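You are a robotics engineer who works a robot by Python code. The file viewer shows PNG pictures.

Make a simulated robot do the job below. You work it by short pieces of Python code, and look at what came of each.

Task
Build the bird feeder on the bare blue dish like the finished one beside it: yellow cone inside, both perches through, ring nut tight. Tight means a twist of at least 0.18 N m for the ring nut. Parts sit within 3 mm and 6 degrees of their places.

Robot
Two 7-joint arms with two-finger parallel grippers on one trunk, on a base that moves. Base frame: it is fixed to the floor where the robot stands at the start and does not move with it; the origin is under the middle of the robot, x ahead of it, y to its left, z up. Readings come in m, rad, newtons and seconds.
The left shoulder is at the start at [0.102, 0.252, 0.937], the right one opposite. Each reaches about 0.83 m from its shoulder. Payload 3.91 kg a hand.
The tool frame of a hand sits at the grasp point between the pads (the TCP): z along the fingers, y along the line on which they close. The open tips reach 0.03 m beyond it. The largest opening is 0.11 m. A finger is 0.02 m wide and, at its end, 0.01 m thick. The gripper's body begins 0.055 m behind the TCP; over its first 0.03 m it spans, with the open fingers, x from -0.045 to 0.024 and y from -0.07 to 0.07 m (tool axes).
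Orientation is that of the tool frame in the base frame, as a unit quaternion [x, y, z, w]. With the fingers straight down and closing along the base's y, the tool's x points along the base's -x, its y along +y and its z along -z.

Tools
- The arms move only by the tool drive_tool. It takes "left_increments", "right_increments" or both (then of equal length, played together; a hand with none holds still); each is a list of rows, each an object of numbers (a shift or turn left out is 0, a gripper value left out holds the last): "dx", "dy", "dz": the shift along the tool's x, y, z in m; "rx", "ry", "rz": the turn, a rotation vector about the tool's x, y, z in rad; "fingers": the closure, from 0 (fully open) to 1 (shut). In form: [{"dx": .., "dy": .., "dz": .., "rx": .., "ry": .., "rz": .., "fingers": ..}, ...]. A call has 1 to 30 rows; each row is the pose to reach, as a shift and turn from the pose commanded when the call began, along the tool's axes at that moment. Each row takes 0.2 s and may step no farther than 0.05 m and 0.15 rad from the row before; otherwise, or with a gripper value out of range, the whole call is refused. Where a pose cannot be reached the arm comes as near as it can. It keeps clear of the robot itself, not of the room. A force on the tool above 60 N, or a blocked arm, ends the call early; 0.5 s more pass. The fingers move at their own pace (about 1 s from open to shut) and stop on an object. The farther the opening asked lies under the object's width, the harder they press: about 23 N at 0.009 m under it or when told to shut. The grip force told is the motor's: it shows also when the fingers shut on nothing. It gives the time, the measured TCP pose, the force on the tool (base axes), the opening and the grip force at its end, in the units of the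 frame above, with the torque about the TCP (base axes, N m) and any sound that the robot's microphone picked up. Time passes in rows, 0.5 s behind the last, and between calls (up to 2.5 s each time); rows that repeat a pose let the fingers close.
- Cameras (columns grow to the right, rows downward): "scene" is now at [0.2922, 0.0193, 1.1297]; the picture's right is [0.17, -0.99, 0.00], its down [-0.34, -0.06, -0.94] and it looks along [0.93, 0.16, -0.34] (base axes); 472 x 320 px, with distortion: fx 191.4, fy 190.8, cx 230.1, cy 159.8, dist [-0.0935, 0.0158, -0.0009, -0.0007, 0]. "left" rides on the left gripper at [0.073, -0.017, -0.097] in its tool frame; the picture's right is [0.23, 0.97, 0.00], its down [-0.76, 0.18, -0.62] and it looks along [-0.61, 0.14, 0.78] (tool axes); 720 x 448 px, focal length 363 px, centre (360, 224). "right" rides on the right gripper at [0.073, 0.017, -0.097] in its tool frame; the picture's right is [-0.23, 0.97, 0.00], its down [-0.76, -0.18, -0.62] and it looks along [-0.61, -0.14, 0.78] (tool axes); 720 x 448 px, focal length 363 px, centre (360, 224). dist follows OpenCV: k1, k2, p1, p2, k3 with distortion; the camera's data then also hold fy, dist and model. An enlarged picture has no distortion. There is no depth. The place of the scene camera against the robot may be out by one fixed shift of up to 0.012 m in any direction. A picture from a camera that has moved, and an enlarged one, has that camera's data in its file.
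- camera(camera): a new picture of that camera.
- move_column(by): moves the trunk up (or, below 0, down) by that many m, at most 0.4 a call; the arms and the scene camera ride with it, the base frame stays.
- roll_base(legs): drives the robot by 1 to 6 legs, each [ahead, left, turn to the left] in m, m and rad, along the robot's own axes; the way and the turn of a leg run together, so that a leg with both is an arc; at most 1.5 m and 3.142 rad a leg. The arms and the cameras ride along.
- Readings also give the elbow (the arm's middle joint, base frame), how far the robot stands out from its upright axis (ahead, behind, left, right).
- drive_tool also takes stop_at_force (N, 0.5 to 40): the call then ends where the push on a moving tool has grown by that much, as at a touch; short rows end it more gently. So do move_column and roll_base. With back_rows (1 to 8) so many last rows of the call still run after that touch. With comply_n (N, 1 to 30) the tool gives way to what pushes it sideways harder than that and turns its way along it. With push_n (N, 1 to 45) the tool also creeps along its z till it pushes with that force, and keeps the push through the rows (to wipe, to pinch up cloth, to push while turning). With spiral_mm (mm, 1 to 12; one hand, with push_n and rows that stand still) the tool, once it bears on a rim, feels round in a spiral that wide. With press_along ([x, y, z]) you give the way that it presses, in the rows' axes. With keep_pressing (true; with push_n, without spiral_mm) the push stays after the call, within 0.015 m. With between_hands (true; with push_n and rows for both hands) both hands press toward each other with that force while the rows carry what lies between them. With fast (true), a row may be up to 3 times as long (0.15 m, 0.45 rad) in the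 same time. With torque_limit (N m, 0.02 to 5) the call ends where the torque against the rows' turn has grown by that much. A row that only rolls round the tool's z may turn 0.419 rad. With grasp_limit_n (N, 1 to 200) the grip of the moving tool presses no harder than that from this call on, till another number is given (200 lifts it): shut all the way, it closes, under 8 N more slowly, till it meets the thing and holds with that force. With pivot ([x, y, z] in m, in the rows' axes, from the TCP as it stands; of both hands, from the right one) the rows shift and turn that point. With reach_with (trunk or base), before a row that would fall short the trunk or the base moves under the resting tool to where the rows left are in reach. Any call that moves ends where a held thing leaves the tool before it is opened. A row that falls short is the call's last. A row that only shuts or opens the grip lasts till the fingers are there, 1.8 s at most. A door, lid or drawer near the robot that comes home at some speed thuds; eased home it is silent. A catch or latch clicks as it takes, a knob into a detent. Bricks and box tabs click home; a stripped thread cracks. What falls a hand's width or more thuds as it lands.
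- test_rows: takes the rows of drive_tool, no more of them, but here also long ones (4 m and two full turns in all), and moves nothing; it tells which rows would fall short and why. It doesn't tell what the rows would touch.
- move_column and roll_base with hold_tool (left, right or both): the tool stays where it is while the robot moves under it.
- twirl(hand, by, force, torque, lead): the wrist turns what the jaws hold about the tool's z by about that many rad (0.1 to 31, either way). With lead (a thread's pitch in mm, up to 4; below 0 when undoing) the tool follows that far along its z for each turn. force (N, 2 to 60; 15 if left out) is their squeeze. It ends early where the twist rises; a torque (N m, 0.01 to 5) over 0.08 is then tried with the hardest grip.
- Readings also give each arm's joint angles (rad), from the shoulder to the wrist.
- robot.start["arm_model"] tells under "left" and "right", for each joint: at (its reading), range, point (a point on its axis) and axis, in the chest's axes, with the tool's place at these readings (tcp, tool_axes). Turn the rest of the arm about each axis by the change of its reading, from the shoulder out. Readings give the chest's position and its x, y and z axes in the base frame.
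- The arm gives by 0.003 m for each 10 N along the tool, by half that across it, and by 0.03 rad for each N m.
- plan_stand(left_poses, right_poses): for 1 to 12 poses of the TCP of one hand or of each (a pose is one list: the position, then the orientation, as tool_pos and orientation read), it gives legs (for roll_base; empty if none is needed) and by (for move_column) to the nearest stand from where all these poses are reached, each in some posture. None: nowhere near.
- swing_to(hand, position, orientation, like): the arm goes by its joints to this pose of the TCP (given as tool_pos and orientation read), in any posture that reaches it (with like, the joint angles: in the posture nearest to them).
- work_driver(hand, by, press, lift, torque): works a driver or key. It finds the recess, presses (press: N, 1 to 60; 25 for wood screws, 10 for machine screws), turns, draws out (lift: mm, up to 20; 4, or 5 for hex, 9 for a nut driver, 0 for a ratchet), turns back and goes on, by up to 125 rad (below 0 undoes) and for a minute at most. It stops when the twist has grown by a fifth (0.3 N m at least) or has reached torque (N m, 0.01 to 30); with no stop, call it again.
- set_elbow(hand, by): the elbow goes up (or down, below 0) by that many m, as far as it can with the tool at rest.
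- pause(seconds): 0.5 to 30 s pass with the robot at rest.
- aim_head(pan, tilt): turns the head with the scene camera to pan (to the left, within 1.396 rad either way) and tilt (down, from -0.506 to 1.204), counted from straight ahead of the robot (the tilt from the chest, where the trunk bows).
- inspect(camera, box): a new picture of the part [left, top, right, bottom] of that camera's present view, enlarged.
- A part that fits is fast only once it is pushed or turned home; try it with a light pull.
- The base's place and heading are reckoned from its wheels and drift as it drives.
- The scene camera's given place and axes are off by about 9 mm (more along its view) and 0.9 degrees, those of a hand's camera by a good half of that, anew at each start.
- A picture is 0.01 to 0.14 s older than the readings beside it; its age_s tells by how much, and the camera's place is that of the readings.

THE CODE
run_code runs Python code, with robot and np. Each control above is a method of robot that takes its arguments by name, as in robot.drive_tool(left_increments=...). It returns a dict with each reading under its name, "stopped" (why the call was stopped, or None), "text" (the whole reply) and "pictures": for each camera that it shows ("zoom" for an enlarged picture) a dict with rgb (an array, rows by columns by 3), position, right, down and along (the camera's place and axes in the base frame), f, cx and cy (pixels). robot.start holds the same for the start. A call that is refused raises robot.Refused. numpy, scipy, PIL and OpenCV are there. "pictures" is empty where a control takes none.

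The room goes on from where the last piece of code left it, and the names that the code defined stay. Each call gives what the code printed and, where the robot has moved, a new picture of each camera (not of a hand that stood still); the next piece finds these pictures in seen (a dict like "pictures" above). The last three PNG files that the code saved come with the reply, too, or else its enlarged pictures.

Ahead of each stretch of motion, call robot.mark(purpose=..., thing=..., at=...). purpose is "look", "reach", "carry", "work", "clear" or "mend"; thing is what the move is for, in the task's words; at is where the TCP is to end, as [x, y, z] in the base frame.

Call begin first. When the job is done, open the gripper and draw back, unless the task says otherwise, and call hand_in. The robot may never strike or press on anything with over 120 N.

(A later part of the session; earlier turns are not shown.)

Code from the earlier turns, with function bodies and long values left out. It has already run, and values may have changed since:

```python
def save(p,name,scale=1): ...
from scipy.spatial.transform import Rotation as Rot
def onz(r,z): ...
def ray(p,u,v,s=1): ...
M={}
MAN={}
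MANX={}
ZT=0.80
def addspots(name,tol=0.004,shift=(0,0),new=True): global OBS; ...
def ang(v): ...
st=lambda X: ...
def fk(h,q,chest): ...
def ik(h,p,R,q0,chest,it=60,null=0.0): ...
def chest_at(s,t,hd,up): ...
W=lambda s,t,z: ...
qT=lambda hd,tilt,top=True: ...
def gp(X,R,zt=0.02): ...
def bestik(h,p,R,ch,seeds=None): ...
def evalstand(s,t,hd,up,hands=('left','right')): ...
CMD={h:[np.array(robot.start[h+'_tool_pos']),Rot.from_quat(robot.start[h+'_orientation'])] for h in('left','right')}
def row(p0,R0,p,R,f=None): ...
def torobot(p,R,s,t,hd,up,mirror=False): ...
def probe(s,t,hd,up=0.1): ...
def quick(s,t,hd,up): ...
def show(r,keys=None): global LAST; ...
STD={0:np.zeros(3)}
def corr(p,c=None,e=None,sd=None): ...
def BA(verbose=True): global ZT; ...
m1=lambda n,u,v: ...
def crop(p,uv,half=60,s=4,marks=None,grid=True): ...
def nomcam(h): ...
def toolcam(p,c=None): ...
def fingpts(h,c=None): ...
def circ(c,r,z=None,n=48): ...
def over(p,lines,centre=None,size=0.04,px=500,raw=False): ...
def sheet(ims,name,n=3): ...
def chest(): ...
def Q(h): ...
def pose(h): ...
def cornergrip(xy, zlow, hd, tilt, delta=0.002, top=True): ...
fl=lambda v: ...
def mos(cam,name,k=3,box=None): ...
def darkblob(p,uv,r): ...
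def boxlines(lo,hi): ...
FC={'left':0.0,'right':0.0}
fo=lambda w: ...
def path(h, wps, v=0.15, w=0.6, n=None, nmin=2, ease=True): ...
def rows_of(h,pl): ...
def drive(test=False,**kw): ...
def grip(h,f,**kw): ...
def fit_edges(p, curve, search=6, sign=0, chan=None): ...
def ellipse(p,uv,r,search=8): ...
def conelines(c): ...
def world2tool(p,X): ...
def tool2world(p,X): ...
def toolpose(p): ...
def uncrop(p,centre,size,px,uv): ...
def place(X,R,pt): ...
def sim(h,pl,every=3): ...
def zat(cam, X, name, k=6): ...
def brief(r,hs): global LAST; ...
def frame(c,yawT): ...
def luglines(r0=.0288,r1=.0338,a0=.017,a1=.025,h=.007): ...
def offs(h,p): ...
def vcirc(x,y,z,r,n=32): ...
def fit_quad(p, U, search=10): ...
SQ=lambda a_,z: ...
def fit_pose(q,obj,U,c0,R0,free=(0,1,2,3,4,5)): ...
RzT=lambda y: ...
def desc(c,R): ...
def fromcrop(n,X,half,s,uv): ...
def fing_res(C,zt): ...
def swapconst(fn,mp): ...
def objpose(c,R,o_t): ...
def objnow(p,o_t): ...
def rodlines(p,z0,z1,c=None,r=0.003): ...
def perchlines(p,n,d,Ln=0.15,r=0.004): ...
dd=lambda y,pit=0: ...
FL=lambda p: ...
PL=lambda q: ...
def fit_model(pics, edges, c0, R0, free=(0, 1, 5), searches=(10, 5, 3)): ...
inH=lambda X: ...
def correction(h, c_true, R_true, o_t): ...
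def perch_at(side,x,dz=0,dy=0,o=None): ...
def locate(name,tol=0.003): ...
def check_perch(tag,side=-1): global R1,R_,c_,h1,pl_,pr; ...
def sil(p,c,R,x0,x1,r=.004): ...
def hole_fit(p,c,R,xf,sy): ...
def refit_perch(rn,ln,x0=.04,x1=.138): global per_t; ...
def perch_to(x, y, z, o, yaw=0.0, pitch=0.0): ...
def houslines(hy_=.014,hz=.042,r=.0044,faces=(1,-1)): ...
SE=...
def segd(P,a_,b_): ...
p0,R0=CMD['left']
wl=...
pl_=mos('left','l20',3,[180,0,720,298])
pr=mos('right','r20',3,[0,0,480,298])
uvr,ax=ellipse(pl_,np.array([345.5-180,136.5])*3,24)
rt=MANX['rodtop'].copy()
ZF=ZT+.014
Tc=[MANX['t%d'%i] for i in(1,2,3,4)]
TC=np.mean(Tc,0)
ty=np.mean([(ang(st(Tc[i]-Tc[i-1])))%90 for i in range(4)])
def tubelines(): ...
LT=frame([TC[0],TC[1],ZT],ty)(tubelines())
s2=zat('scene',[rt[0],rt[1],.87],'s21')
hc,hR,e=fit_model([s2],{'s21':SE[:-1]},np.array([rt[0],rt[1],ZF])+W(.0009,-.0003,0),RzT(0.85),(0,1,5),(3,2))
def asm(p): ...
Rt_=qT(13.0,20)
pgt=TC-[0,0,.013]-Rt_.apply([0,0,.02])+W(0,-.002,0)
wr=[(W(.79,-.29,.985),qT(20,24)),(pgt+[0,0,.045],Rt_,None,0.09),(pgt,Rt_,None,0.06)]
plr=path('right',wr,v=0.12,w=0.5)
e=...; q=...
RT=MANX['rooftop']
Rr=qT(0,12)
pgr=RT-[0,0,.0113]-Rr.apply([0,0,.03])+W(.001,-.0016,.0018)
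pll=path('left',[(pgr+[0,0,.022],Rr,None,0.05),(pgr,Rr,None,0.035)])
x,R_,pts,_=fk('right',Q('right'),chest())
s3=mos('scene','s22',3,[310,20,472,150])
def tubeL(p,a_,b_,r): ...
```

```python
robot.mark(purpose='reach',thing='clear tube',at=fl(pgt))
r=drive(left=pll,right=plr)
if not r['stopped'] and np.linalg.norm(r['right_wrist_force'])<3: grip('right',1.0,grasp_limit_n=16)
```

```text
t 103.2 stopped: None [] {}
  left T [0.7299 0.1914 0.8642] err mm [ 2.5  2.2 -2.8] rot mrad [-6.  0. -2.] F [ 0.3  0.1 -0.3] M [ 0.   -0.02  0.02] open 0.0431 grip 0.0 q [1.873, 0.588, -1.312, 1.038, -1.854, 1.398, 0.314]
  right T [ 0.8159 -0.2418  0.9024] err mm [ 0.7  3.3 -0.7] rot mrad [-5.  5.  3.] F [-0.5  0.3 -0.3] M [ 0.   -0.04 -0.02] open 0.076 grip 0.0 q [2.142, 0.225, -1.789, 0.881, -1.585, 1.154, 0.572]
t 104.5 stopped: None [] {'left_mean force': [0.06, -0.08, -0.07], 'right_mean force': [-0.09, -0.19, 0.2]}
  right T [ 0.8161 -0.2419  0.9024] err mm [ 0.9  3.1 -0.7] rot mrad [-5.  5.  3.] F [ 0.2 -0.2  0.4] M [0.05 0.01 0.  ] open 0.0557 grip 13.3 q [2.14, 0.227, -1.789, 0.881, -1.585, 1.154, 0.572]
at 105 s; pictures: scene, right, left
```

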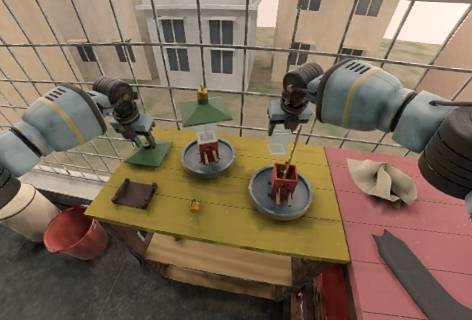

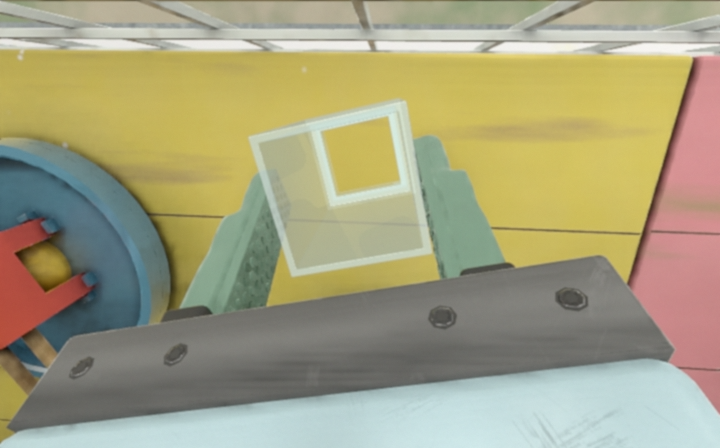

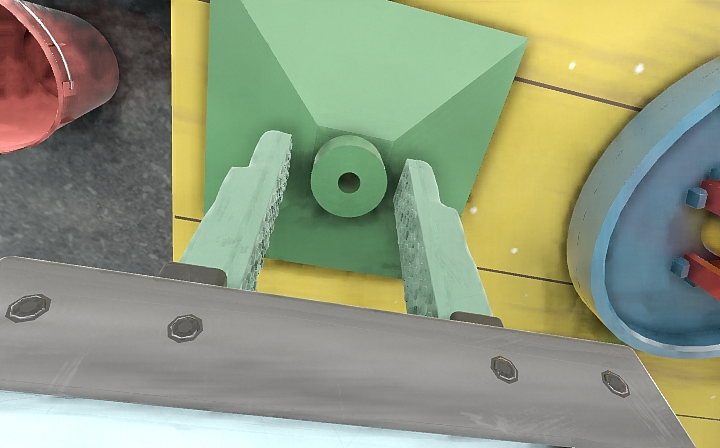

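```python
pr=mos('right','r21',3,[0,0,480,298]); locate('r21'); offs('right',pr)
U0=np.array([[405,99],[249,137],[291,277],[431,253]])*3.
U=fit_quad(pr,U0,6); print(U-U0)
c0=np.array([TC[0],TC[1],ZT])
tc,tRr,e=fit_pose(corr(pr),SQ(.0279,.098),U,c0,RzT(13),(0,1,2,5)); print(desc(tc,tRr),e)
tp,tR=toolpose(pr); tube_t=(tR.inv().apply(tc-tp),tR.inv()*tRr); print(tube_t[0],tube_t[1].as_matrix()); Ut=U
LT=[tRr.apply(l)+tc for l in tubelines()+[np.vstack([SQ(.0205,0),SQ(.0205,0)[:1]])]]
im1=over(pr,LT,TC,0.045,700)
HT=hc+[0,0,.08]; yH=0.9
p0,R0=CMD['right']; cmp_=W(0,-.002,0)
wr=[(p0+[0,0,.05],R0,None,0.1),objpose(W(.785,-.25,.99),RzT(9),tube_t),objpose(W(.705,-.252,1.06),RzT(4),tube_t),(*objpose(np.r_[HT[:2],rt[2]+.017]+cmp_,RzT(yH),tube_t),None,0.1),(*objpose(np.r_[HT[:2],rt[2]-.02]+cmp_,RzT(yH),tube_t),None,0.08),(*objpose(HT+[0,0,.03]+cmp_,RzT(yH),tube_t),None,0.12),(*objpose(HT+[0,0,.008]+cmp_,RzT(yH),tube_t),None,0.05)]
plr=path('right',wr,v=0.16); sim('right',plr)
if 'every row' in drive(test=True,right=plr):
    robot.mark(purpose='carry',thing='clear tube',at=fl(plr[-1][0]-[0,0,.016]))
    r=drive(right=plr,left=[(*CMD['left'],1.0)])
    pr=mos('right','r22',3,[0,0,720,298]); locate('r22'); offs('right',pr); s2=zat('scene',HT+[0,0,.01],'s23')
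    print(fit_quad(pr,Ut,4)-Ut)
    tc,tRr=objnow(pr,tube_t); print(desc(tc,tRr),st(tc-HT)*1000)
    LT=[tRr.apply(l)+tc for l in tubelines()]+[hR.apply(np.vstack([SQ(a_,.08),SQ(a_,.08)[:1]]))+hc for a_ in(.024,.028)]
    sheet([im1,over(pr,LT+rodlines(pr,.9,rt[2]),tc+[0,0,.06],0.06,700),over(s2,LT,HT,0.05,700),over(s2,[],HT,0.05,700)],'o3.png',2)
```

```text
r21 1 spots, max res 0.1 [ 0.4  0.4  0.2 -0.5  0.4  0.1]
right true-cmd mm [ 0.3  3.4 -0.8] mrad [-5.6  6.2  4.3]
[[ 3.483   4.8273]
 [-2.6189 -0.0026]
 [ 2.0525  0.286 ]
 [ 3.7981  2.1075]]
T [ 0.8223 -0.2402  0.7992] rot(T) deg [-76.8   0.    0. ] up [0. 0.] 0.325363498271372
[-0.028  -0.0003  0.0995] [[-0.0022  0.9422  0.3351]
 [ 1.      0.0009  0.0041]
 [ 0.0036  0.3351 -0.9422]]
  0 [ 0.815 -0.245  0.908] wrist [ 0.75 -0.26  1.09] elbow [ 0.51 -0.45  1.12] 0.0 0.64
  3 [ 0.815 -0.245  0.959] wrist [ 0.75 -0.26  1.14] elbow [ 0.51 -0.45  1.14] 0.0 0.65
  6 [ 0.813 -0.247  0.995] wrist [ 0.76 -0.28  1.17] elbow [ 0.51 -0.46  1.15] 0.0 0.67
  9 [ 0.809 -0.25   1.022] wrist [ 0.77 -0.3   1.2 ] elbow [ 0.51 -0.45  1.16] 0.0 0.63
  12 [ 0.8   -0.253  1.05 ] wrist [ 0.78 -0.32  1.23] elbow [ 0.5  -0.43  1.17] 0.0001 0.48
  15 [ 0.788 -0.257  1.086] wrist [ 0.79 -0.32  1.26] elbow [ 0.49 -0.36  1.19] 0.0071 0.03
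  18 [ 0.73  -0.259  1.153] wrist [ 0.69 -0.12  1.31] elbow [ 0.43 -0.25  1.21] 0.3099 0.0
  21 [ 0.656 -0.258  1.161] wrist [ 0.71 -0.11  1.24] elbow [ 0.44 -0.25  1.17] 0.45 0.0
  24 [ 0.64  -0.258  1.133] wrist [ 0.73 -0.11  1.07] elbow [ 0.45 -0.25  1.08] 0.6389 0.0
  27 [ 0.64  -0.258  1.062] wrist [ 0.54 -0.55  1.26] elbow [ 0.48 -0.29  1.1 ] 0.3837 0.0
  30 [ 0.64  -0.258  1.011] wrist [ 0.57 -0.52  1.23] elbow [ 0.47 -0.29  1.04] 0.3708 0.0
  32 [ 0.64  -0.258  1.004] wrist [ 0.57 -0.51  1.23] elbow [ 0.47 -0.29  1.04] 0.367 0.0
Traceback (most recent call last):
  File "code75", line 14, in <module>
    if 'every row' in drive(test=True,right=plr):
                      ~~~~~^^^^^^^^^^^^^^^^^^^^^
  File "code28", line 39, in drive
    if test: t=robot.test_rows(**inc)['text']; print(n,'rows:',t); return t
               ~~~~~~~~~~~~~~~^^^^^^^
Refused: the rows must be a list of 1 to 30 entries
at 105 s; pictures: 502_zoom.png, 503_zoom.png, 504_zoom.png
```

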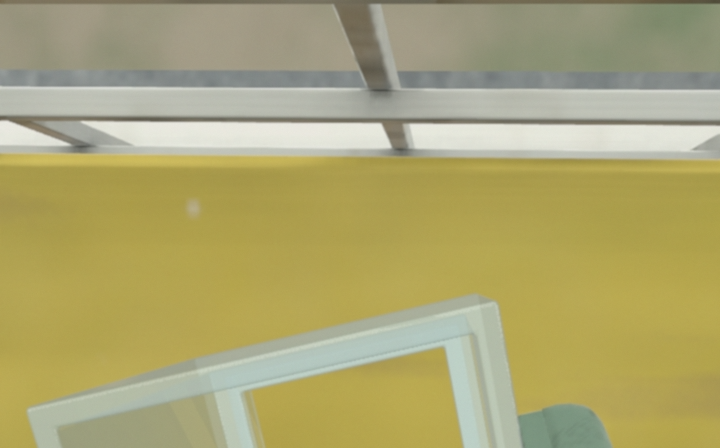

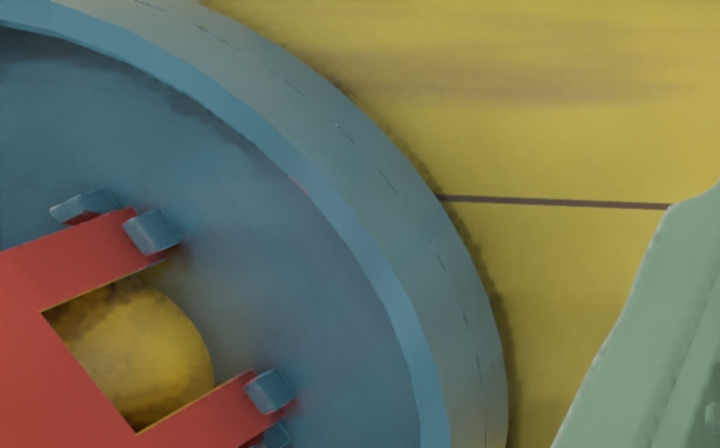

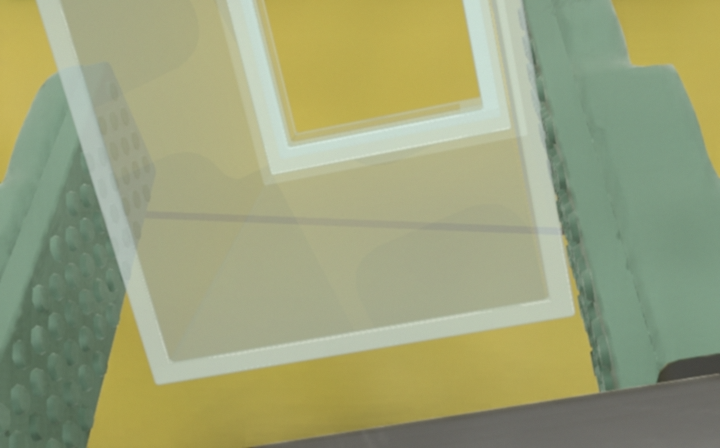

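```python
tube_t=(tube_t[0],tube_t[1]*Rot.from_euler('z',90,degrees=True)); print(tube_t[1].as_matrix())
wr=[(p0+[0,0,.05],R0,None,0.1),objpose(W(.785,-.25,.99),RzT(9),tube_t),objpose(W(.705,-.252,1.06),RzT(4),tube_t),(*objpose(np.r_[HT[:2],rt[2]+.017]+cmp_,RzT(yH),tube_t),None,0.1),(*objpose(np.r_[HT[:2],rt[2]-.02]+cmp_,RzT(yH),tube_t),None,0.08),(*objpose(HT+[0,0,.03]+cmp_,RzT(yH),tube_t),None,0.12),(*objpose(HT+[0,0,.008]+cmp_,RzT(yH),tube_t),None,0.05)]
plr=path('right',wr,v=0.16); sim('right',plr)
assert (R0.inv()*plr[-1][1]).magnitude()<0.3
if 'every row' in drive(test=True,right=plr):
    robot.mark(purpose='carry',thing='clear tube',at=fl(plr[-1][0]-[0,0,.016]))
    r=drive(right=plr,left=[(*CMD['left'],1.0)])
    pr=mos('right','r22',3,[0,0,720,298]); locate('r22'); offs('right',pr); s2=zat('scene',HT+[0,0,.01],'s23')
    print(fit_quad(pr,Ut,4)-Ut)
    tc,tRr=objnow(pr,tube_t); print(desc(tc,tRr),st(tc-HT)*1000)
    LT=[tRr.apply(l)+tc for l in tubelines()]+[hR.apply(np.vstack([SQ(a_,.08),SQ(a_,.08)[:1]]))+hc for a_ in(.024,.028)]
    sheet([im1,over(pr,LT+rodlines(pr,.9,rt[2]),tc+[0,0,.06],0.06,700),over(s2,LT,HT,0.05,700),over(s2,[],HT,0.05,700)],'o3.png',2)
```

```text
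[[ 0.9422  0.0022  0.3351]
 [ 0.0009 -1.      0.0041]
 [ 0.3351 -0.0036 -0.9422]]
  0 [ 0.815 -0.245  0.907] wrist [ 0.75 -0.26  1.09] elbow [ 0.51 -0.45  1.12] 0.0 0.64
  3 [ 0.815 -0.245  0.966] wrist [ 0.75 -0.26  1.14] elbow [ 0.51 -0.45  1.15] 0.0 0.64
  6 [ 0.791 -0.25   1.064] wrist [ 0.73 -0.26  1.24] elbow [ 0.5  -0.46  1.2 ] 0.0 0.57
  9 [ 0.733 -0.252  1.146] wrist [ 0.67 -0.26  1.32] elbow [ 0.47 -0.48  1.25] 0.0 0.41
  12 [ 0.656 -0.252  1.161] wrist [ 0.59 -0.25  1.34] elbow [ 0.45 -0.52  1.27] 0.0 0.32
  15 [ 0.633 -0.251  1.138] wrist [ 0.57 -0.25  1.32] elbow [ 0.45 -0.53  1.26] 0.0 0.33
  18 [ 0.633 -0.251  1.066] wrist [ 0.57 -0.25  1.25] elbow [ 0.46 -0.54  1.23] 0.0 0.42
  21 [ 0.633 -0.251  1.012] wrist [ 0.57 -0.25  1.19] elbow [ 0.47 -0.54  1.21] 0.0 0.5
  23 [ 0.633 -0.251  1.004] wrist [ 0.57 -0.25  1.18] elbow [ 0.47 -0.54  1.21] 0.0 0.51
24 rows: every row is in reach
t 109.7 stopped: None [] {}
  left T [0.7299 0.1911 0.8647] err mm [ 2.4  1.9 -2.3] rot mrad [-4. -0. -2.] F [-0.1  0.3  2.7] M [0.07 0.02 0.04] open 0.0274 grip 17.9 q [1.874, 0.588, -1.314, 1.038, -1.854, 1.398, 0.314]
  right T [ 0.6354 -0.2486  1.0045] err mm [1.9 2.5 0.1] rot mrad [-0.  4.  7.] F [-0.1  0.4 -1.2] M [ 0.01 -0.03 -0.02] open 0.0557 grip 13.6 q [2.477, 0.517, -1.822, 1.806, -1.585, 1.374, 1.37]
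r22 6 spots, max res 0.4 [-0.4  0.5 -0.  -1.   1.2 -0.4]
right true-cmd mm [-0.1  2.5 -0.6] mrad [-0.1  5.6  7.4]
[[ 0.5134 -0.3748]
 [-0.0786 -0.2384]
 [ 0.0013 -0.0002]
 [-0.2853  0.0475]]
T [ 0.6398 -0.2486  0.9007] rot(T) deg [ 1.32  0.32 -0.  ] up [0.0056 0.0001] [-0.7241  0.5648  7.3681]
at 110 s; pictures: scene, right, left, o3.png
```

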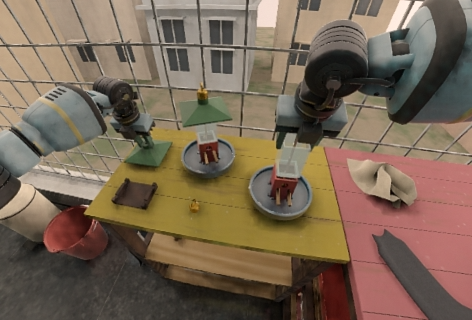

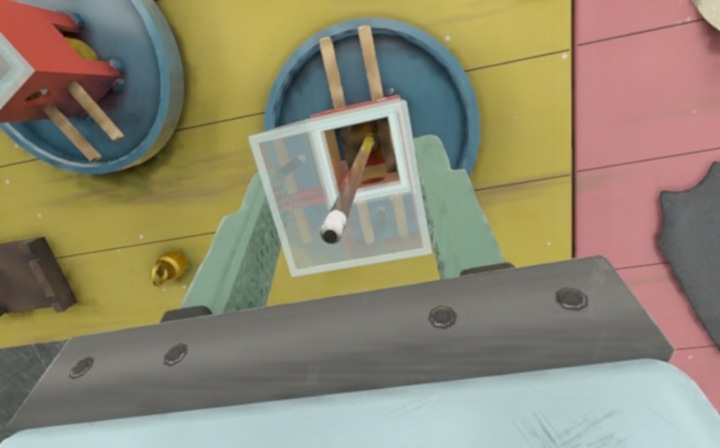

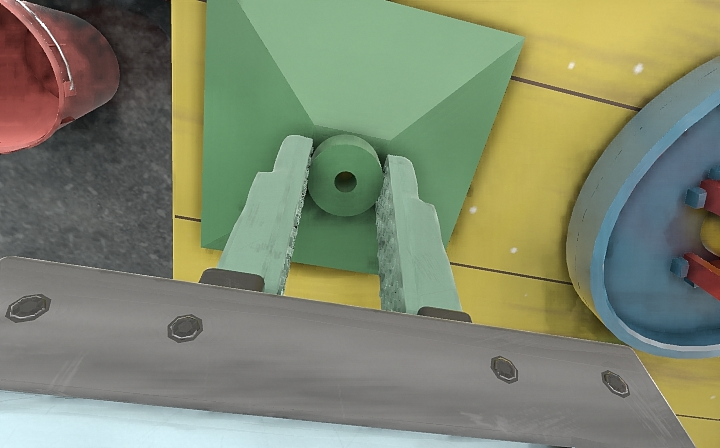

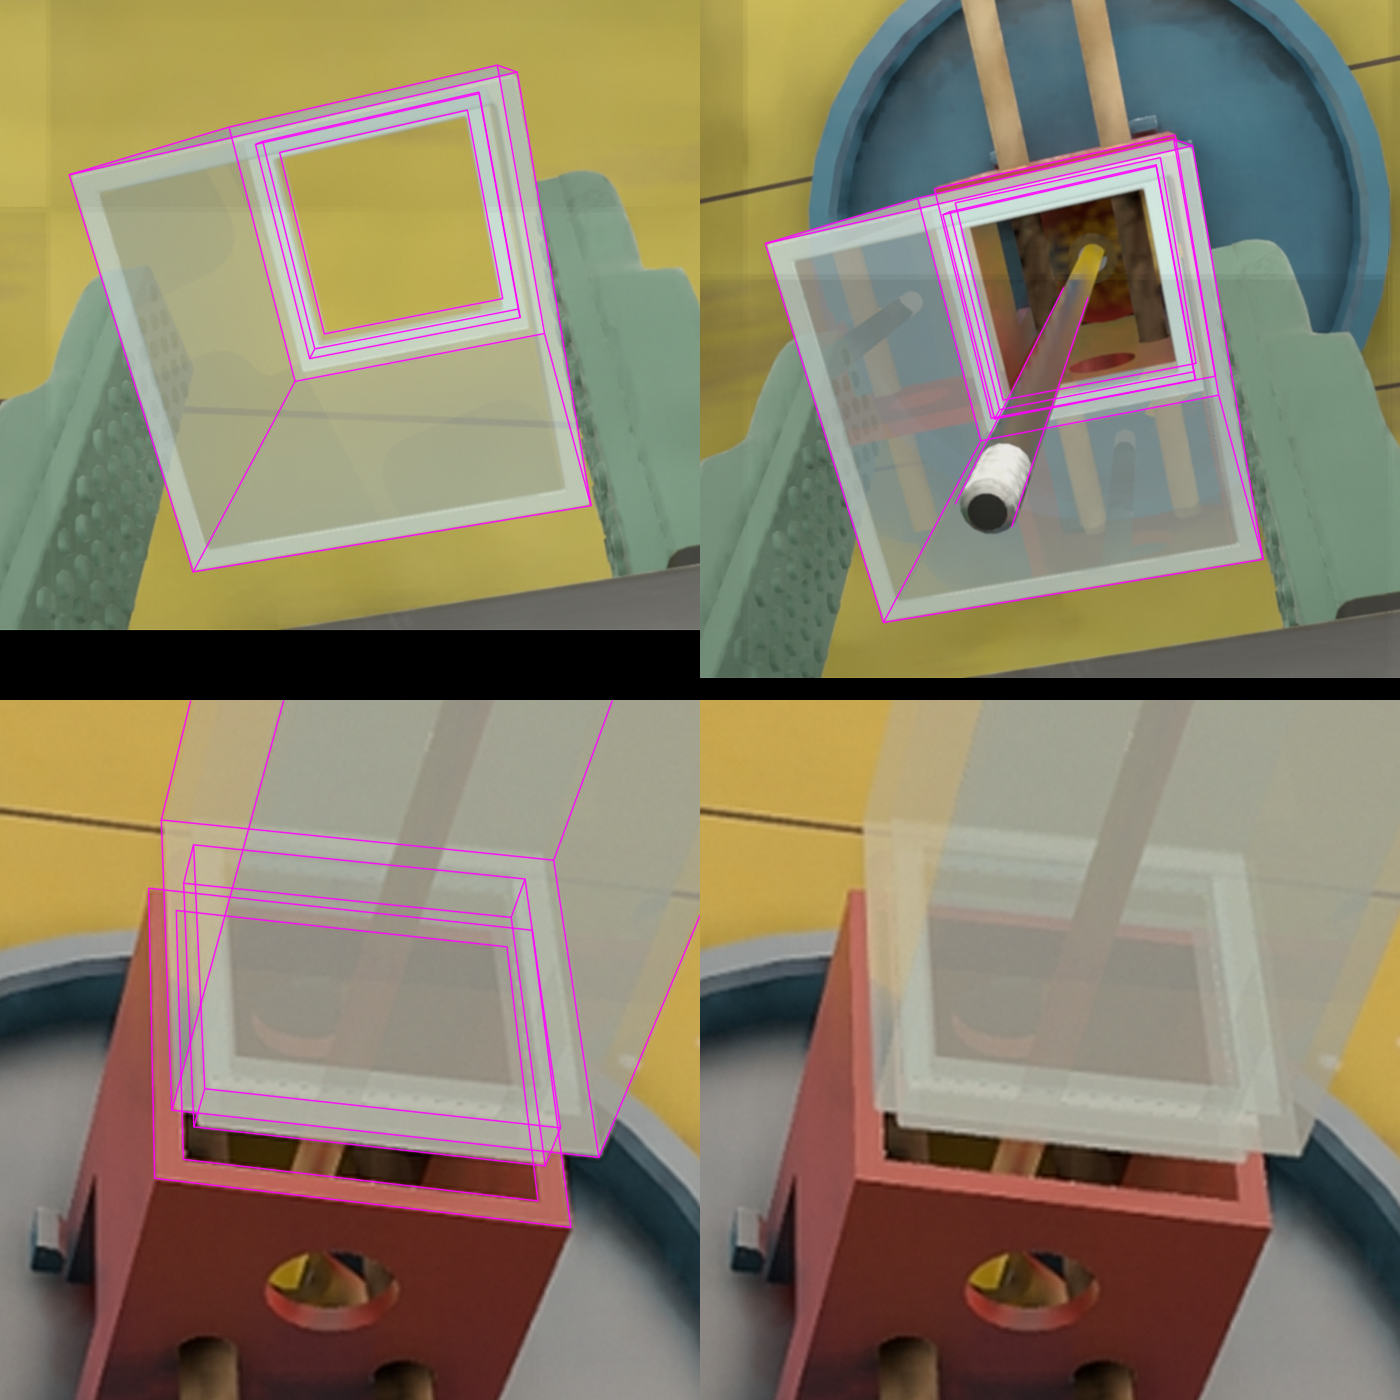

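```python
tube_c=correction('right',tc+W(0,-.00015,0),tRr,tube_t)
wr=[(*objpose(HT+[0,0,.003],RzT(yH),tube_c),None,0.011),(*objpose(HT+[0,0,-.0087],RzT(yH),tube_c),None,0.013)]
z0=pose('right')[0][2]
r=drive(right=path('right',wr,ease=False),stop_at_force=6); print(pose('right')[0][2]-z0)
pr=mos('right','r23',3,[0,0,720,298]); locate('r23'); s2=zat('scene',HT+[0,0,.0],'s24')
print(fit_quad(pr,Ut,4)-Ut)
tc,tRr=objnow(pr,tube_t); print(desc(tc,tRr),st(tc-HT)*1000)
sheet([over(s2,[],HT,0.06,700),over(pr,asm(pr),hc+[0,0,.04],0.1,700)],'o4.png',2)
```

```text
t 111.4 stopped: None [] {}
  right T [ 0.6352 -0.2493  0.9883] err mm [ 1.5  2.2 -0. ] rot mrad [-1. 10.  4.] F [ 0.2 -1.1  0.2] M [ 0.05 -0.01 -0.02] open 0.0557 grip 13.4 q [2.452, 0.518, -1.836, 1.817, -1.616, 1.356, 1.395]
-0.016199999999999992
r23 5 spots, max res 0.4 [ 0.2  0.2  0.3  0.2  0.3 -0.1]
[[ 0.5824  0.0347]
 [-0.096  -0.3086]
 [-0.      0.    ]
 [-0.2853  0.0475]]
T [ 0.6402 -0.249   0.8855] rot(T) deg [ 0.82  0.3  -0.02] up [0.0053 0.0005] [-0.276   0.1446 -7.8392]
at 111 s; pictures: scene, right, o4.png
```

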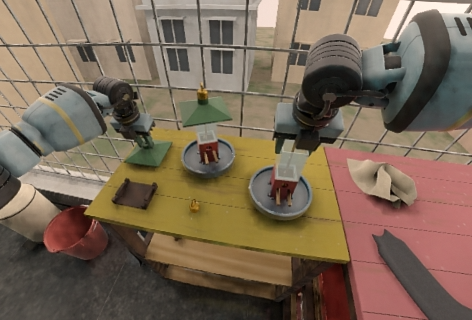

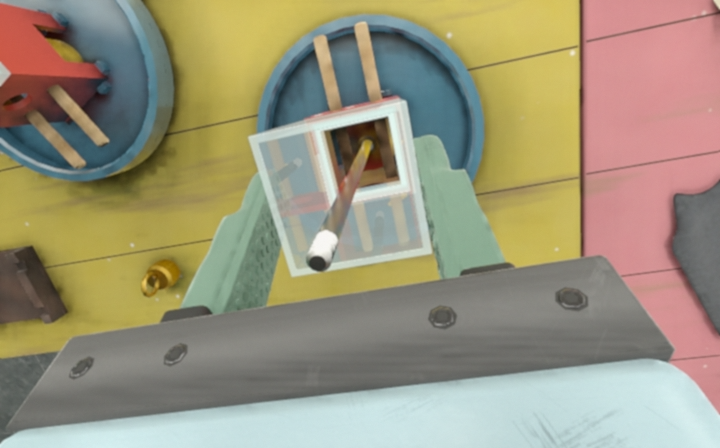

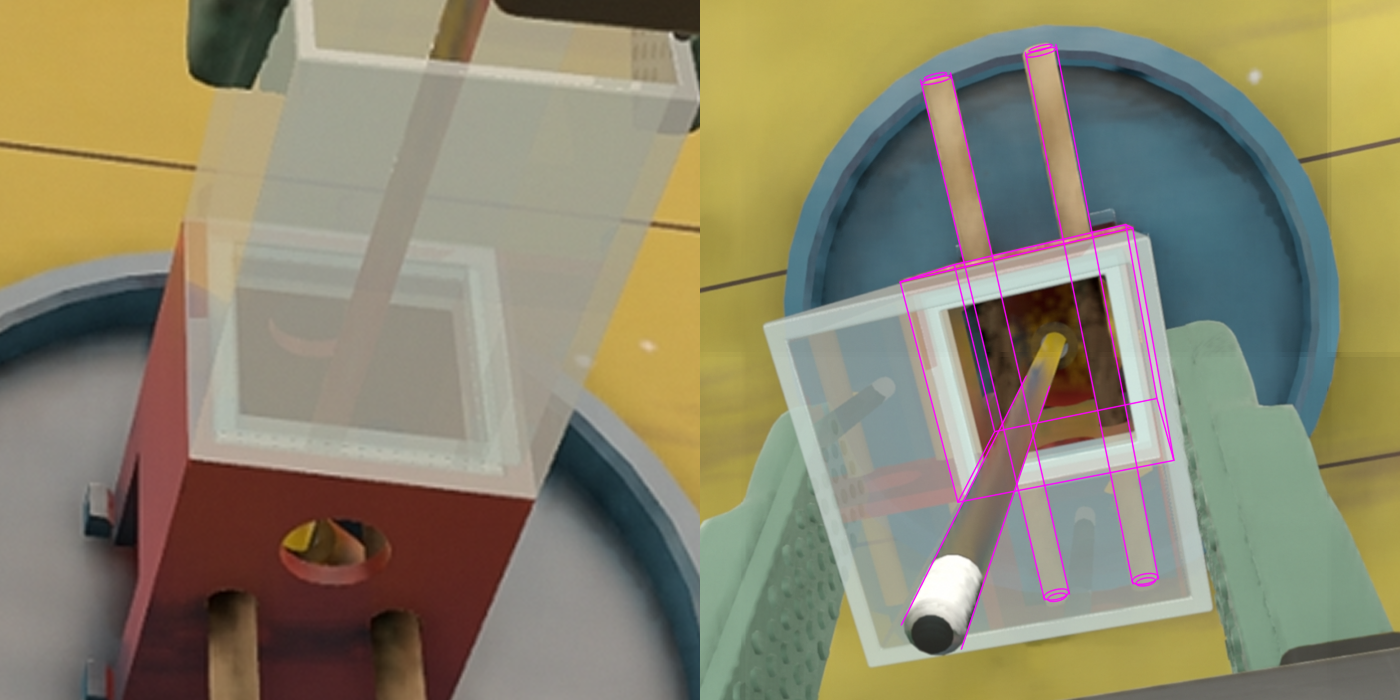

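```python
tube_c_w=(tc,tRr)
nc=onz(ray(corr(M['l2']),433*3,196*3),ZT+.005); nc[2]=ZT; print(st(nc))
def nutlines(c): return [circ(c,.0145,c[2]),circ(c,.0145,c[2]+.015),circ(c,.0115,c[2]+.018)]
pl_=mos('left','l21',3,[180,0,720,298]); locate('l21'); offs('left',pl_)
uvr,ax=ellipse(pl_,np.array([345.5-180,181.5])*3,32); print(uvr,ax)
RTn=onz(ray(corr(pl_),*uvr),MANX['rooftop'][2]); print(st(RTn),world2tool(pl_,RTn))
def rooflines(): return boxlines([-.062,-.062,-.039],[.062,.062,-.036])+[circ([0,0,0],.014),circ([0,0,0],.0039),circ([0,0,-.015],.014)]
RE=[[[.062,-.062,-.036],[.062,-.01,-.036]],[[.062,-.062,-.036],[-.02,-.062,-.036]],[[.05,.062,-.036],[-.06,.062,-.036]],[[-.062,.012,-.036],[-.062,-.02,-.036]]]
rc_,rR_,e=fit_model([pl_],{'l21':RE+[circ([0,0,0],.0039)]},RTn,RzT(0),(0,1,5),(10,4,3)); print(desc(rc_,rR_),e)
rc2,rR2,e=fit_model([pl_],{'l21':RE+[circ([0,0,0],.0039)]},RTn,RzT(0),(0,1,2,3,4,5),(10,4,3)); print(desc(rc2,rR2),e)
sheet([over(M[n],nutlines(nc),nc+[0,0,.015],0.035,500) for n in('l2','l3','l10','l14','r23')]+[over(pl_,[rR_.apply(l)+rc_ for l in rooflines()],rc_,0.085,500)],'o5.png',3)
```

```text
[ 0.5508 -0.0241  0.7993]
l21 4 spots, max res 0.4 [-0.4 -0.2 -0.4 -0.3  0.2 -1.7]
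left true-cmd mm [-0.2  2.8 -2.3] mrad [-3.4  0.  -1.8]
[498.8513 544.3514] (60.21299743652344, 67.5173568725586)
[0.7331 0.192  0.8472] [ 0.002  -0.0001  0.0183]
T [0.7328 0.1919 0.8472] rot(T) deg [0.03 0.   0.  ] up [0. 0.] 0.9268588612412197
T [0.733  0.1919 0.8473] rot(T) deg [-0.01  0.28  0.02] up [ 0.0048 -0.0003] 0.2560132510829455
at 111 s; pictures: o5.png
```

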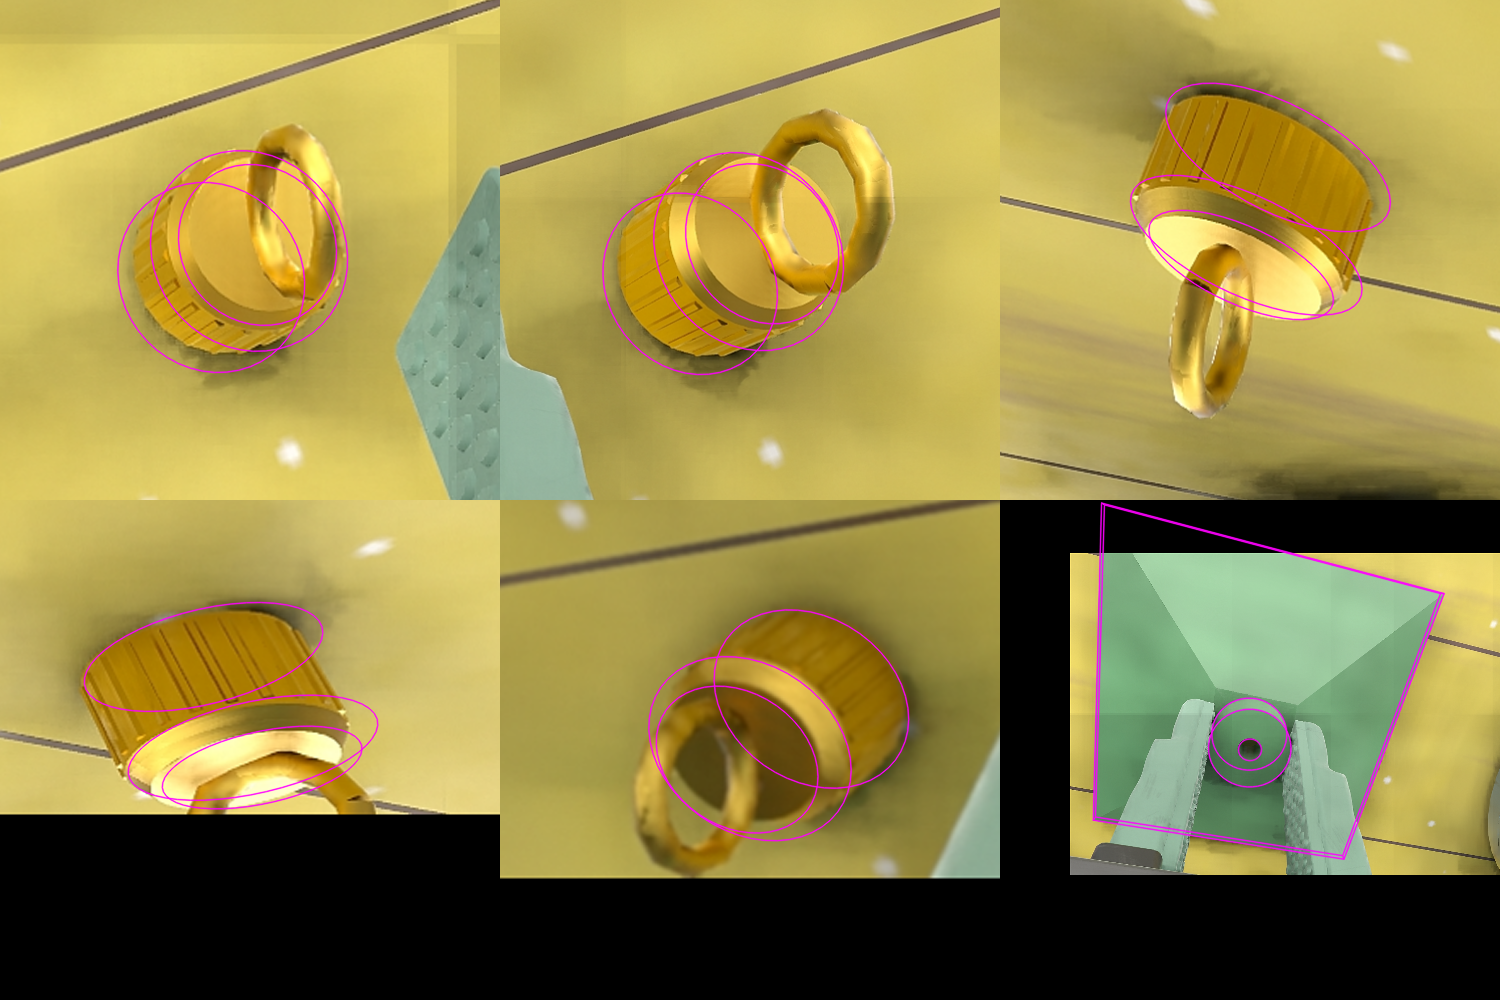

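```python
def arc(r_,z,a0,a1,n=25):
    a_=np.radians(np.linspace(a0,a1,n)); return np.c_[r_*np.cos(a_),r_*np.sin(a_),np.full(n,z)]
best=None
for rr in(.0105,.011):
  for zz in(.018,.019):
    c_,_,e=fit_model([M[n] for n in('l2','l3','l10')],{n:[arc(rr,zz,0,360,60)] for n in('l2','l3','l10')},W(.5517,-.0253,ZT),RzT(0),(0,1),(5,3,2)); print(rr,zz,st(c_),e)
    if best is None or e<best[0]: best=(e,c_,rr,zz)
nc=best[1]; NR,NZ=best[2:]
tp,tR=toolpose(M['l21']); roof_t=(tR.inv().apply(rc2-tp),tR.inv()*rR2); uv_roof=uvr
p0,R0=CMD['right']; Rn=qT(110,0); pn=np.r_[nc[:2],ZT+.0315]+W(0,-.0022,0)
wr=[(p0+W(-.008,0,.035),R0,None,0.08),(W(.56,-.235,1.03),qT(25,12),fo(.07)),(W(.50,-.14,.97),qT(70,4),fo(.055)),(W(.53,-.055,.90),qT(102,0),fo(.044)),(pn+[0,0,.045],Rn,fo(.044),0.08)]
FC['right']=fo(.076); plr=path('right',wr,v=0.15,w=0.62); sim('right',plr)
if 'every row' in drive(test=True,right=plr):
    robot.mark(purpose='clear',thing='clear tube',at=fl(wr[0][0]))
    grip('right',fo(.076))
    robot.mark(purpose='reach',thing='ring nut',at=fl(pn))
    r=drive(right=plr)
    pr=mos('right','r24',3,[0,0,720,298]); locate('r24'); dn,dRn=offs('right',pr)
    c_,_,e=fit_model([pr],{'r24':[arc(NR,NZ,0,360,60)]},nc,RzT(0),(0,1),(8,4,2)); print(st(c_),st(nc),e)
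    def nutlines(c): return [circ(c,.0135,c[2]),circ(c,.0135,c[2]+.015),circ(c,NR,c[2]+NZ)]
    sheet([over(pr,nutlines(c_),nc+[0,0,.015],0.035,600)],'o6.png',1)
```

```text
0.0105 0.018 [ 0.5521 -0.0251  0.7993] 0.8143370452862926
0.0105 0.019 [ 0.5513 -0.0249  0.7993] 0.9477957400790729
0.011 0.018 [ 0.5519 -0.0256  0.7993] 0.24417034266827625
0.011 0.019 [ 0.5518 -0.0249  0.7993] 0.8277276109213986
  0 [ 0.634 -0.251  0.993] wrist [ 0.57 -0.25  1.17] elbow [ 0.47 -0.54  1.21] 0.0 0.5
  3 [ 0.619 -0.251  1.025] wrist [ 0.56 -0.25  1.21] elbow [ 0.47 -0.55  1.22] 0.0 0.46
  6 [ 0.56  -0.235  1.03 ] wrist [ 0.52 -0.25  1.22] elbow [ 0.46 -0.55  1.22] 0.0 0.46
  9 [ 0.523 -0.201  1.013] wrist [ 0.5  -0.22  1.2 ] elbow [ 0.48 -0.53  1.21] 0.0 0.51
  12 [ 0.501 -0.15   0.977] wrist [ 0.49 -0.16  1.17] elbow [ 0.5  -0.47  1.19] 0.0 0.59
  15 [ 0.511 -0.094  0.934] wrist [ 0.51 -0.1   1.12] elbow [ 0.5  -0.41  1.16] 0.0 0.52
  18 [ 0.536 -0.046  0.892] wrist [ 0.54 -0.05  1.08] elbow [ 0.5  -0.35  1.13] 0.0 0.34
  21 [ 0.552 -0.028  0.876] wrist [ 0.55 -0.03  1.07] elbow [ 0.49 -0.33  1.11] 0.0 0.27
22 rows: every row is in reach
t 112.1 stopped: None [] {'left_mean force': [-0.25, -0.19, 2.27], 'right_mean force': [0.03, -0.16, 0.02]}
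  right T [ 0.6356 -0.2493  0.9881] err mm [ 1.9  2.1 -0.2] rot mrad [-1. 10.  4.] F [-0.3 -1.2  0.7] M [ 0.04 -0.01 -0.01] open 0.0757 grip 0.0 q [2.452, 0.518, -1.836, 1.815, -1.616, 1.356, 1.393]
t 116.9 stopped: None [] {}
  right T [ 0.5502 -0.0252  0.8762] err mm [-1.7  2.7  0.4] rot mrad [-4.  7.  2.] F [ 1.  -0.5  0.8] M [-0.02  0.04  0.01] open 0.0438 grip 0.1 q [2.133, -0.136, -1.747, 1.232, -1.461, 1.417, -0.454]
r24 6 spots, max res 0.5 [-1.2 -1.  -2.3  0.9 -0.3 -0.7]
right true-cmd mm [-2.   3.   0.7] mrad [-1.2  9.   3.9]
[ 0.552  -0.0257  0.7993] [ 0.5519 -0.0256  0.7993] 0.5067458487881175
at 117 s; pictures: scene, right, o6.png
```

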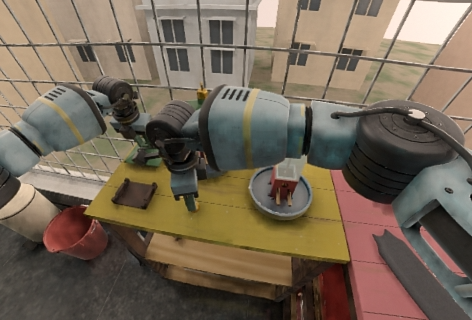

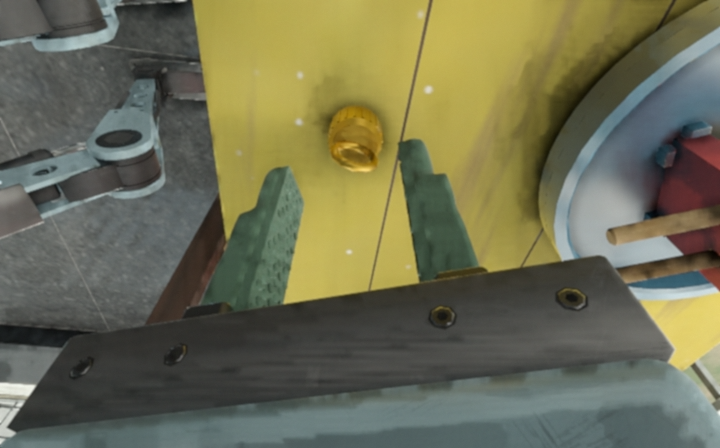

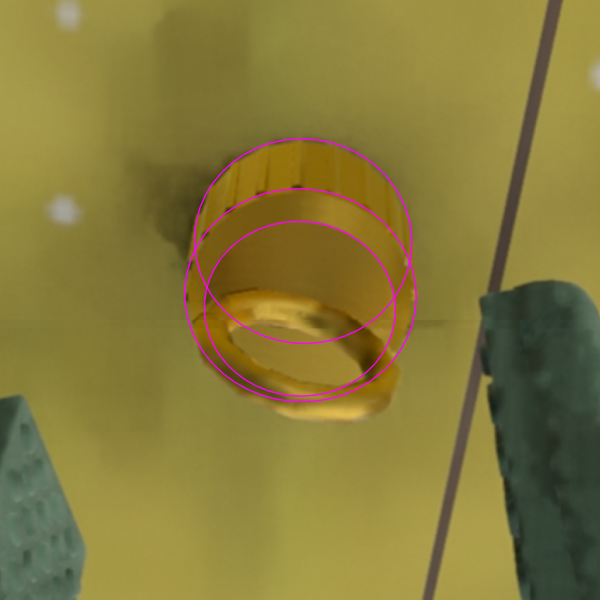

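```python
CMD['right']=list(toolpose(pr)); pn=np.r_[nc[:2],ZT+.0335]
r=drive(right=path('right',[(pn+[0,0,.02],Rn,None,0.06),(pn,Rn,None,0.04)]))
if not r['stopped']: grip('right',1.0,grasp_limit_n=20)
pr=mos('right','r25',3,[120,0,600,298]); locate('r25'); offs('right',pr)
c_,_,e=fit_model([pr],{'r25':[arc(NR,NZ,30,190),arc(.0135,0,50,170)]},nc,RzT(0),(0,1),(8,4,2)); print(st(c_),st(nc),e,world2tool(pr,[c_,c_+[0,0,.018]]))
sheet([over(pr,nutlines(c_),nc+[0,0,.015],0.035,600)],'o7.png',1)
```

```text
t 118.7 stopped: None [] {}
  right T [ 0.5537 -0.0269  0.8304] err mm [ 1.7 -1.2 -2.4] rot mrad [-1. -1. -0.] F [ 0.  -0.4  0.7] M [ 0.03  0.01 -0.02] open 0.0438 grip 0.0 q [2.061, -0.145, -1.799, 1.206, -1.517, 1.353, -0.459]
t 119.9 stopped: None [] {'left_mean force': [0.01, -0.1, 2.15], 'right_mean force': [-0.05, -0.06, -0.1]}
  right T [ 0.5535 -0.0266  0.8324] err mm [ 1.5 -0.9 -0.4] rot mrad [ 1. -4.  2.] F [-0.1  0.   0.2] M [-0.04 -0.01 -0.01] open 0.0249 grip 18.1 q [2.061, -0.143, -1.799, 1.21, -1.518, 1.351, -0.457]
r25 4 spots, max res 0.5 [-2.4 -1.2 -0.   0.9 -0.9 -0.1]
right true-cmd mm [ 0.5 -0.7 -0.8] mrad [ 0.1 -3.9  2. ]
[ 0.5523 -0.0258  0.7993] [ 0.5519 -0.0256  0.7993] 0.7053787752393552 [[ 0.0007 -0.0001  0.0327]
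 [ 0.0006 -0.      0.0147]]
at 120 s; pictures: scene, right, o7.png
```

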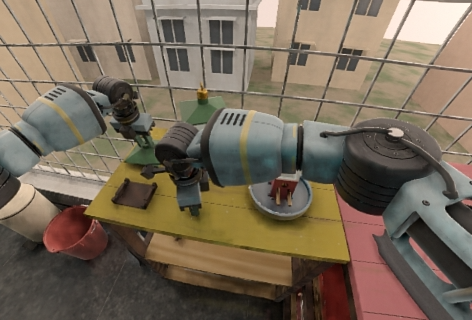

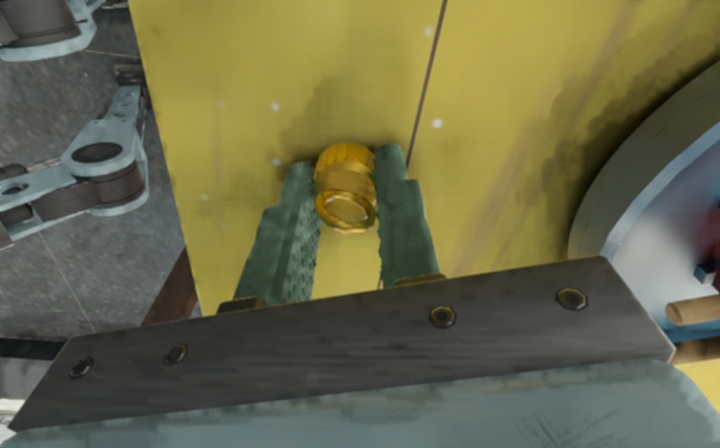

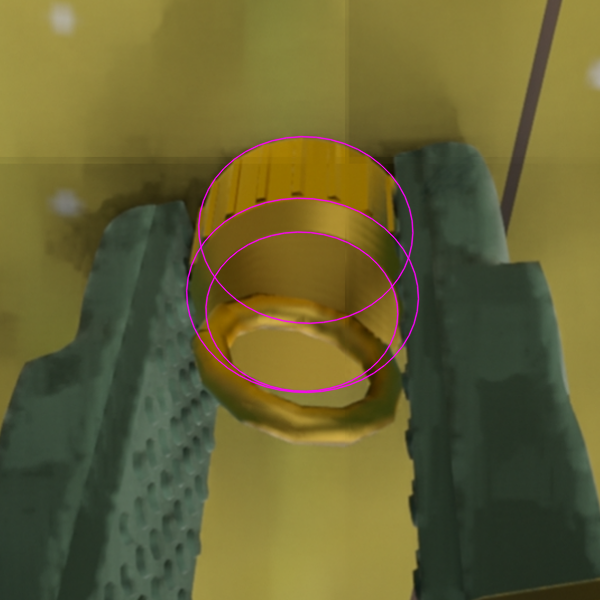

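```python
nut_b=world2tool(pr,c_); tp,tR=toolpose(pr); nut_t=(nut_b,tR.inv()*RzT(110)); print(nut_t[1].apply([0,0,1]))
CMD['left']=list(toolpose(M['l21'])); CMD['left'][0]=CMD['left'][0]-[0,0,.0006]
p0,R0=CMD['right']
wr=[(p0+[0,0,.035],R0,None,0.08),(W(.49,-.15,.94),qT(130,0)),(W(.485,-.33,1.02),qT(165,0)),(W(.57,-.46,1.075),qT(200,0))]
plr=path('right',wr,v=0.17,w=0.6); sim('right',plr)
p0,R0=CMD['left']; yR=0.85-90
wl=[(p0+[0,0,.04],R0,None,0.06),objpose(W(.67,.195,1.05),RzT(-10),roof_t),objpose(W(.585,.05,1.105),RzT(-42),roof_t),objpose(W(.595,-.15,1.11),RzT(-80),roof_t),(*objpose(rt+[0,0,.066],RzT(yR),roof_t),None,0.12),(*objpose(rt+[0,0,.056],RzT(yR),roof_t),None,0.04)]
pll=path('left',wl,v=0.17,w=0.6); sim('left',pll); print(len(pll),len(plr))
if len(pll)<=30 and 'every row' in drive(test=True,left=pll,right=plr):
    robot.mark(purpose='carry',thing='green roof',at=fl(pll[-1][0]-[0,0,.069]))
    r=drive(left=pll,right=plr)
```

```text
[-0.0012  0.0037 -1.    ]
  0 [ 0.552 -0.026  0.837] wrist [ 0.55 -0.03  1.03] elbow [ 0.49 -0.32  1.09] 0.0001 0.26
  3 [ 0.548 -0.031  0.88 ] wrist [ 0.55 -0.03  1.07] elbow [ 0.5  -0.33  1.11] 0.0 0.29
  6 [ 0.497 -0.121  0.926] wrist [ 0.5  -0.12  1.12] elbow [ 0.51 -0.43  1.15] 0.0 0.56
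  9 [ 0.487 -0.213  0.97 ] wrist [ 0.49 -0.21  1.16] elbow [ 0.49 -0.52  1.17] 0.0 0.47
  12 [ 0.485 -0.307  1.01 ] wrist [ 0.49 -0.31  1.2 ] elbow [ 0.45 -0.61  1.17] 0.0 0.32
  15 [ 0.505 -0.388  1.045] wrist [ 0.5  -0.39  1.24] elbow [ 0.4  -0.67  1.17] 0.0 0.24
  18 [ 0.564 -0.454  1.073] wrist [ 0.56 -0.45  1.26] elbow [ 0.39 -0.69  1.16] 0.0 0.12
  19 [ 0.57  -0.46   1.075] wrist [ 0.57 -0.46  1.27] elbow [ 0.39 -0.69  1.16] 0.0 0.12
  0 [0.727 0.192 0.865] wrist [0.69 0.19 1.05] elbow [0.39 0.26 1.05] 0.0 0.6
  3 [0.727 0.192 0.897] wrist [0.69 0.19 1.08] elbow [0.39 0.26 1.06] 0.0 0.55
  6 [0.706 0.194 0.982] wrist [0.67 0.2  1.17] elbow [0.38 0.28 1.1 ] 0.0 0.39
  9 [0.661 0.195 1.071] wrist [0.62 0.2  1.26] elbow [0.36 0.3  1.13] 0.0 0.22
  12 [0.601 0.123 1.111] wrist [0.57 0.14 1.3 ] elbow [0.35 0.3  1.14] 0.0 0.13
  15 [0.581 0.022 1.124] wrist [0.55 0.05 1.31] elbow [0.39 0.26 1.15] 0.0 0.13
  18 [ 0.587 -0.083  1.127] wrist [ 0.57 -0.05  1.31] elbow [0.43 0.18 1.16] 0.0 0.16
  21 [ 0.602 -0.171  1.127] wrist [ 0.6  -0.13  1.31] elbow [0.44 0.1  1.18] 0.0 0.18
  24 [ 0.637 -0.24   1.122] wrist [ 0.64 -0.2   1.31] elbow [0.44 0.   1.19] 0.0001 0.19
  27 [ 0.64  -0.243  1.11 ] wrist [ 0.64 -0.2   1.3 ] elbow [0.44 0.   1.18] 0.0 0.18
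28 20
28 rows: left hand would fall short: row 25, 26, 27, 28 (row 25: the arm would meet the robot's body; short by 0.006 m and 0.017 rad; the last pose is in reach with the trunk moved by 0.05 m; with reach_with the robot looks for a place from which the rows are in reach)
at 120 s; pictures: scene
```

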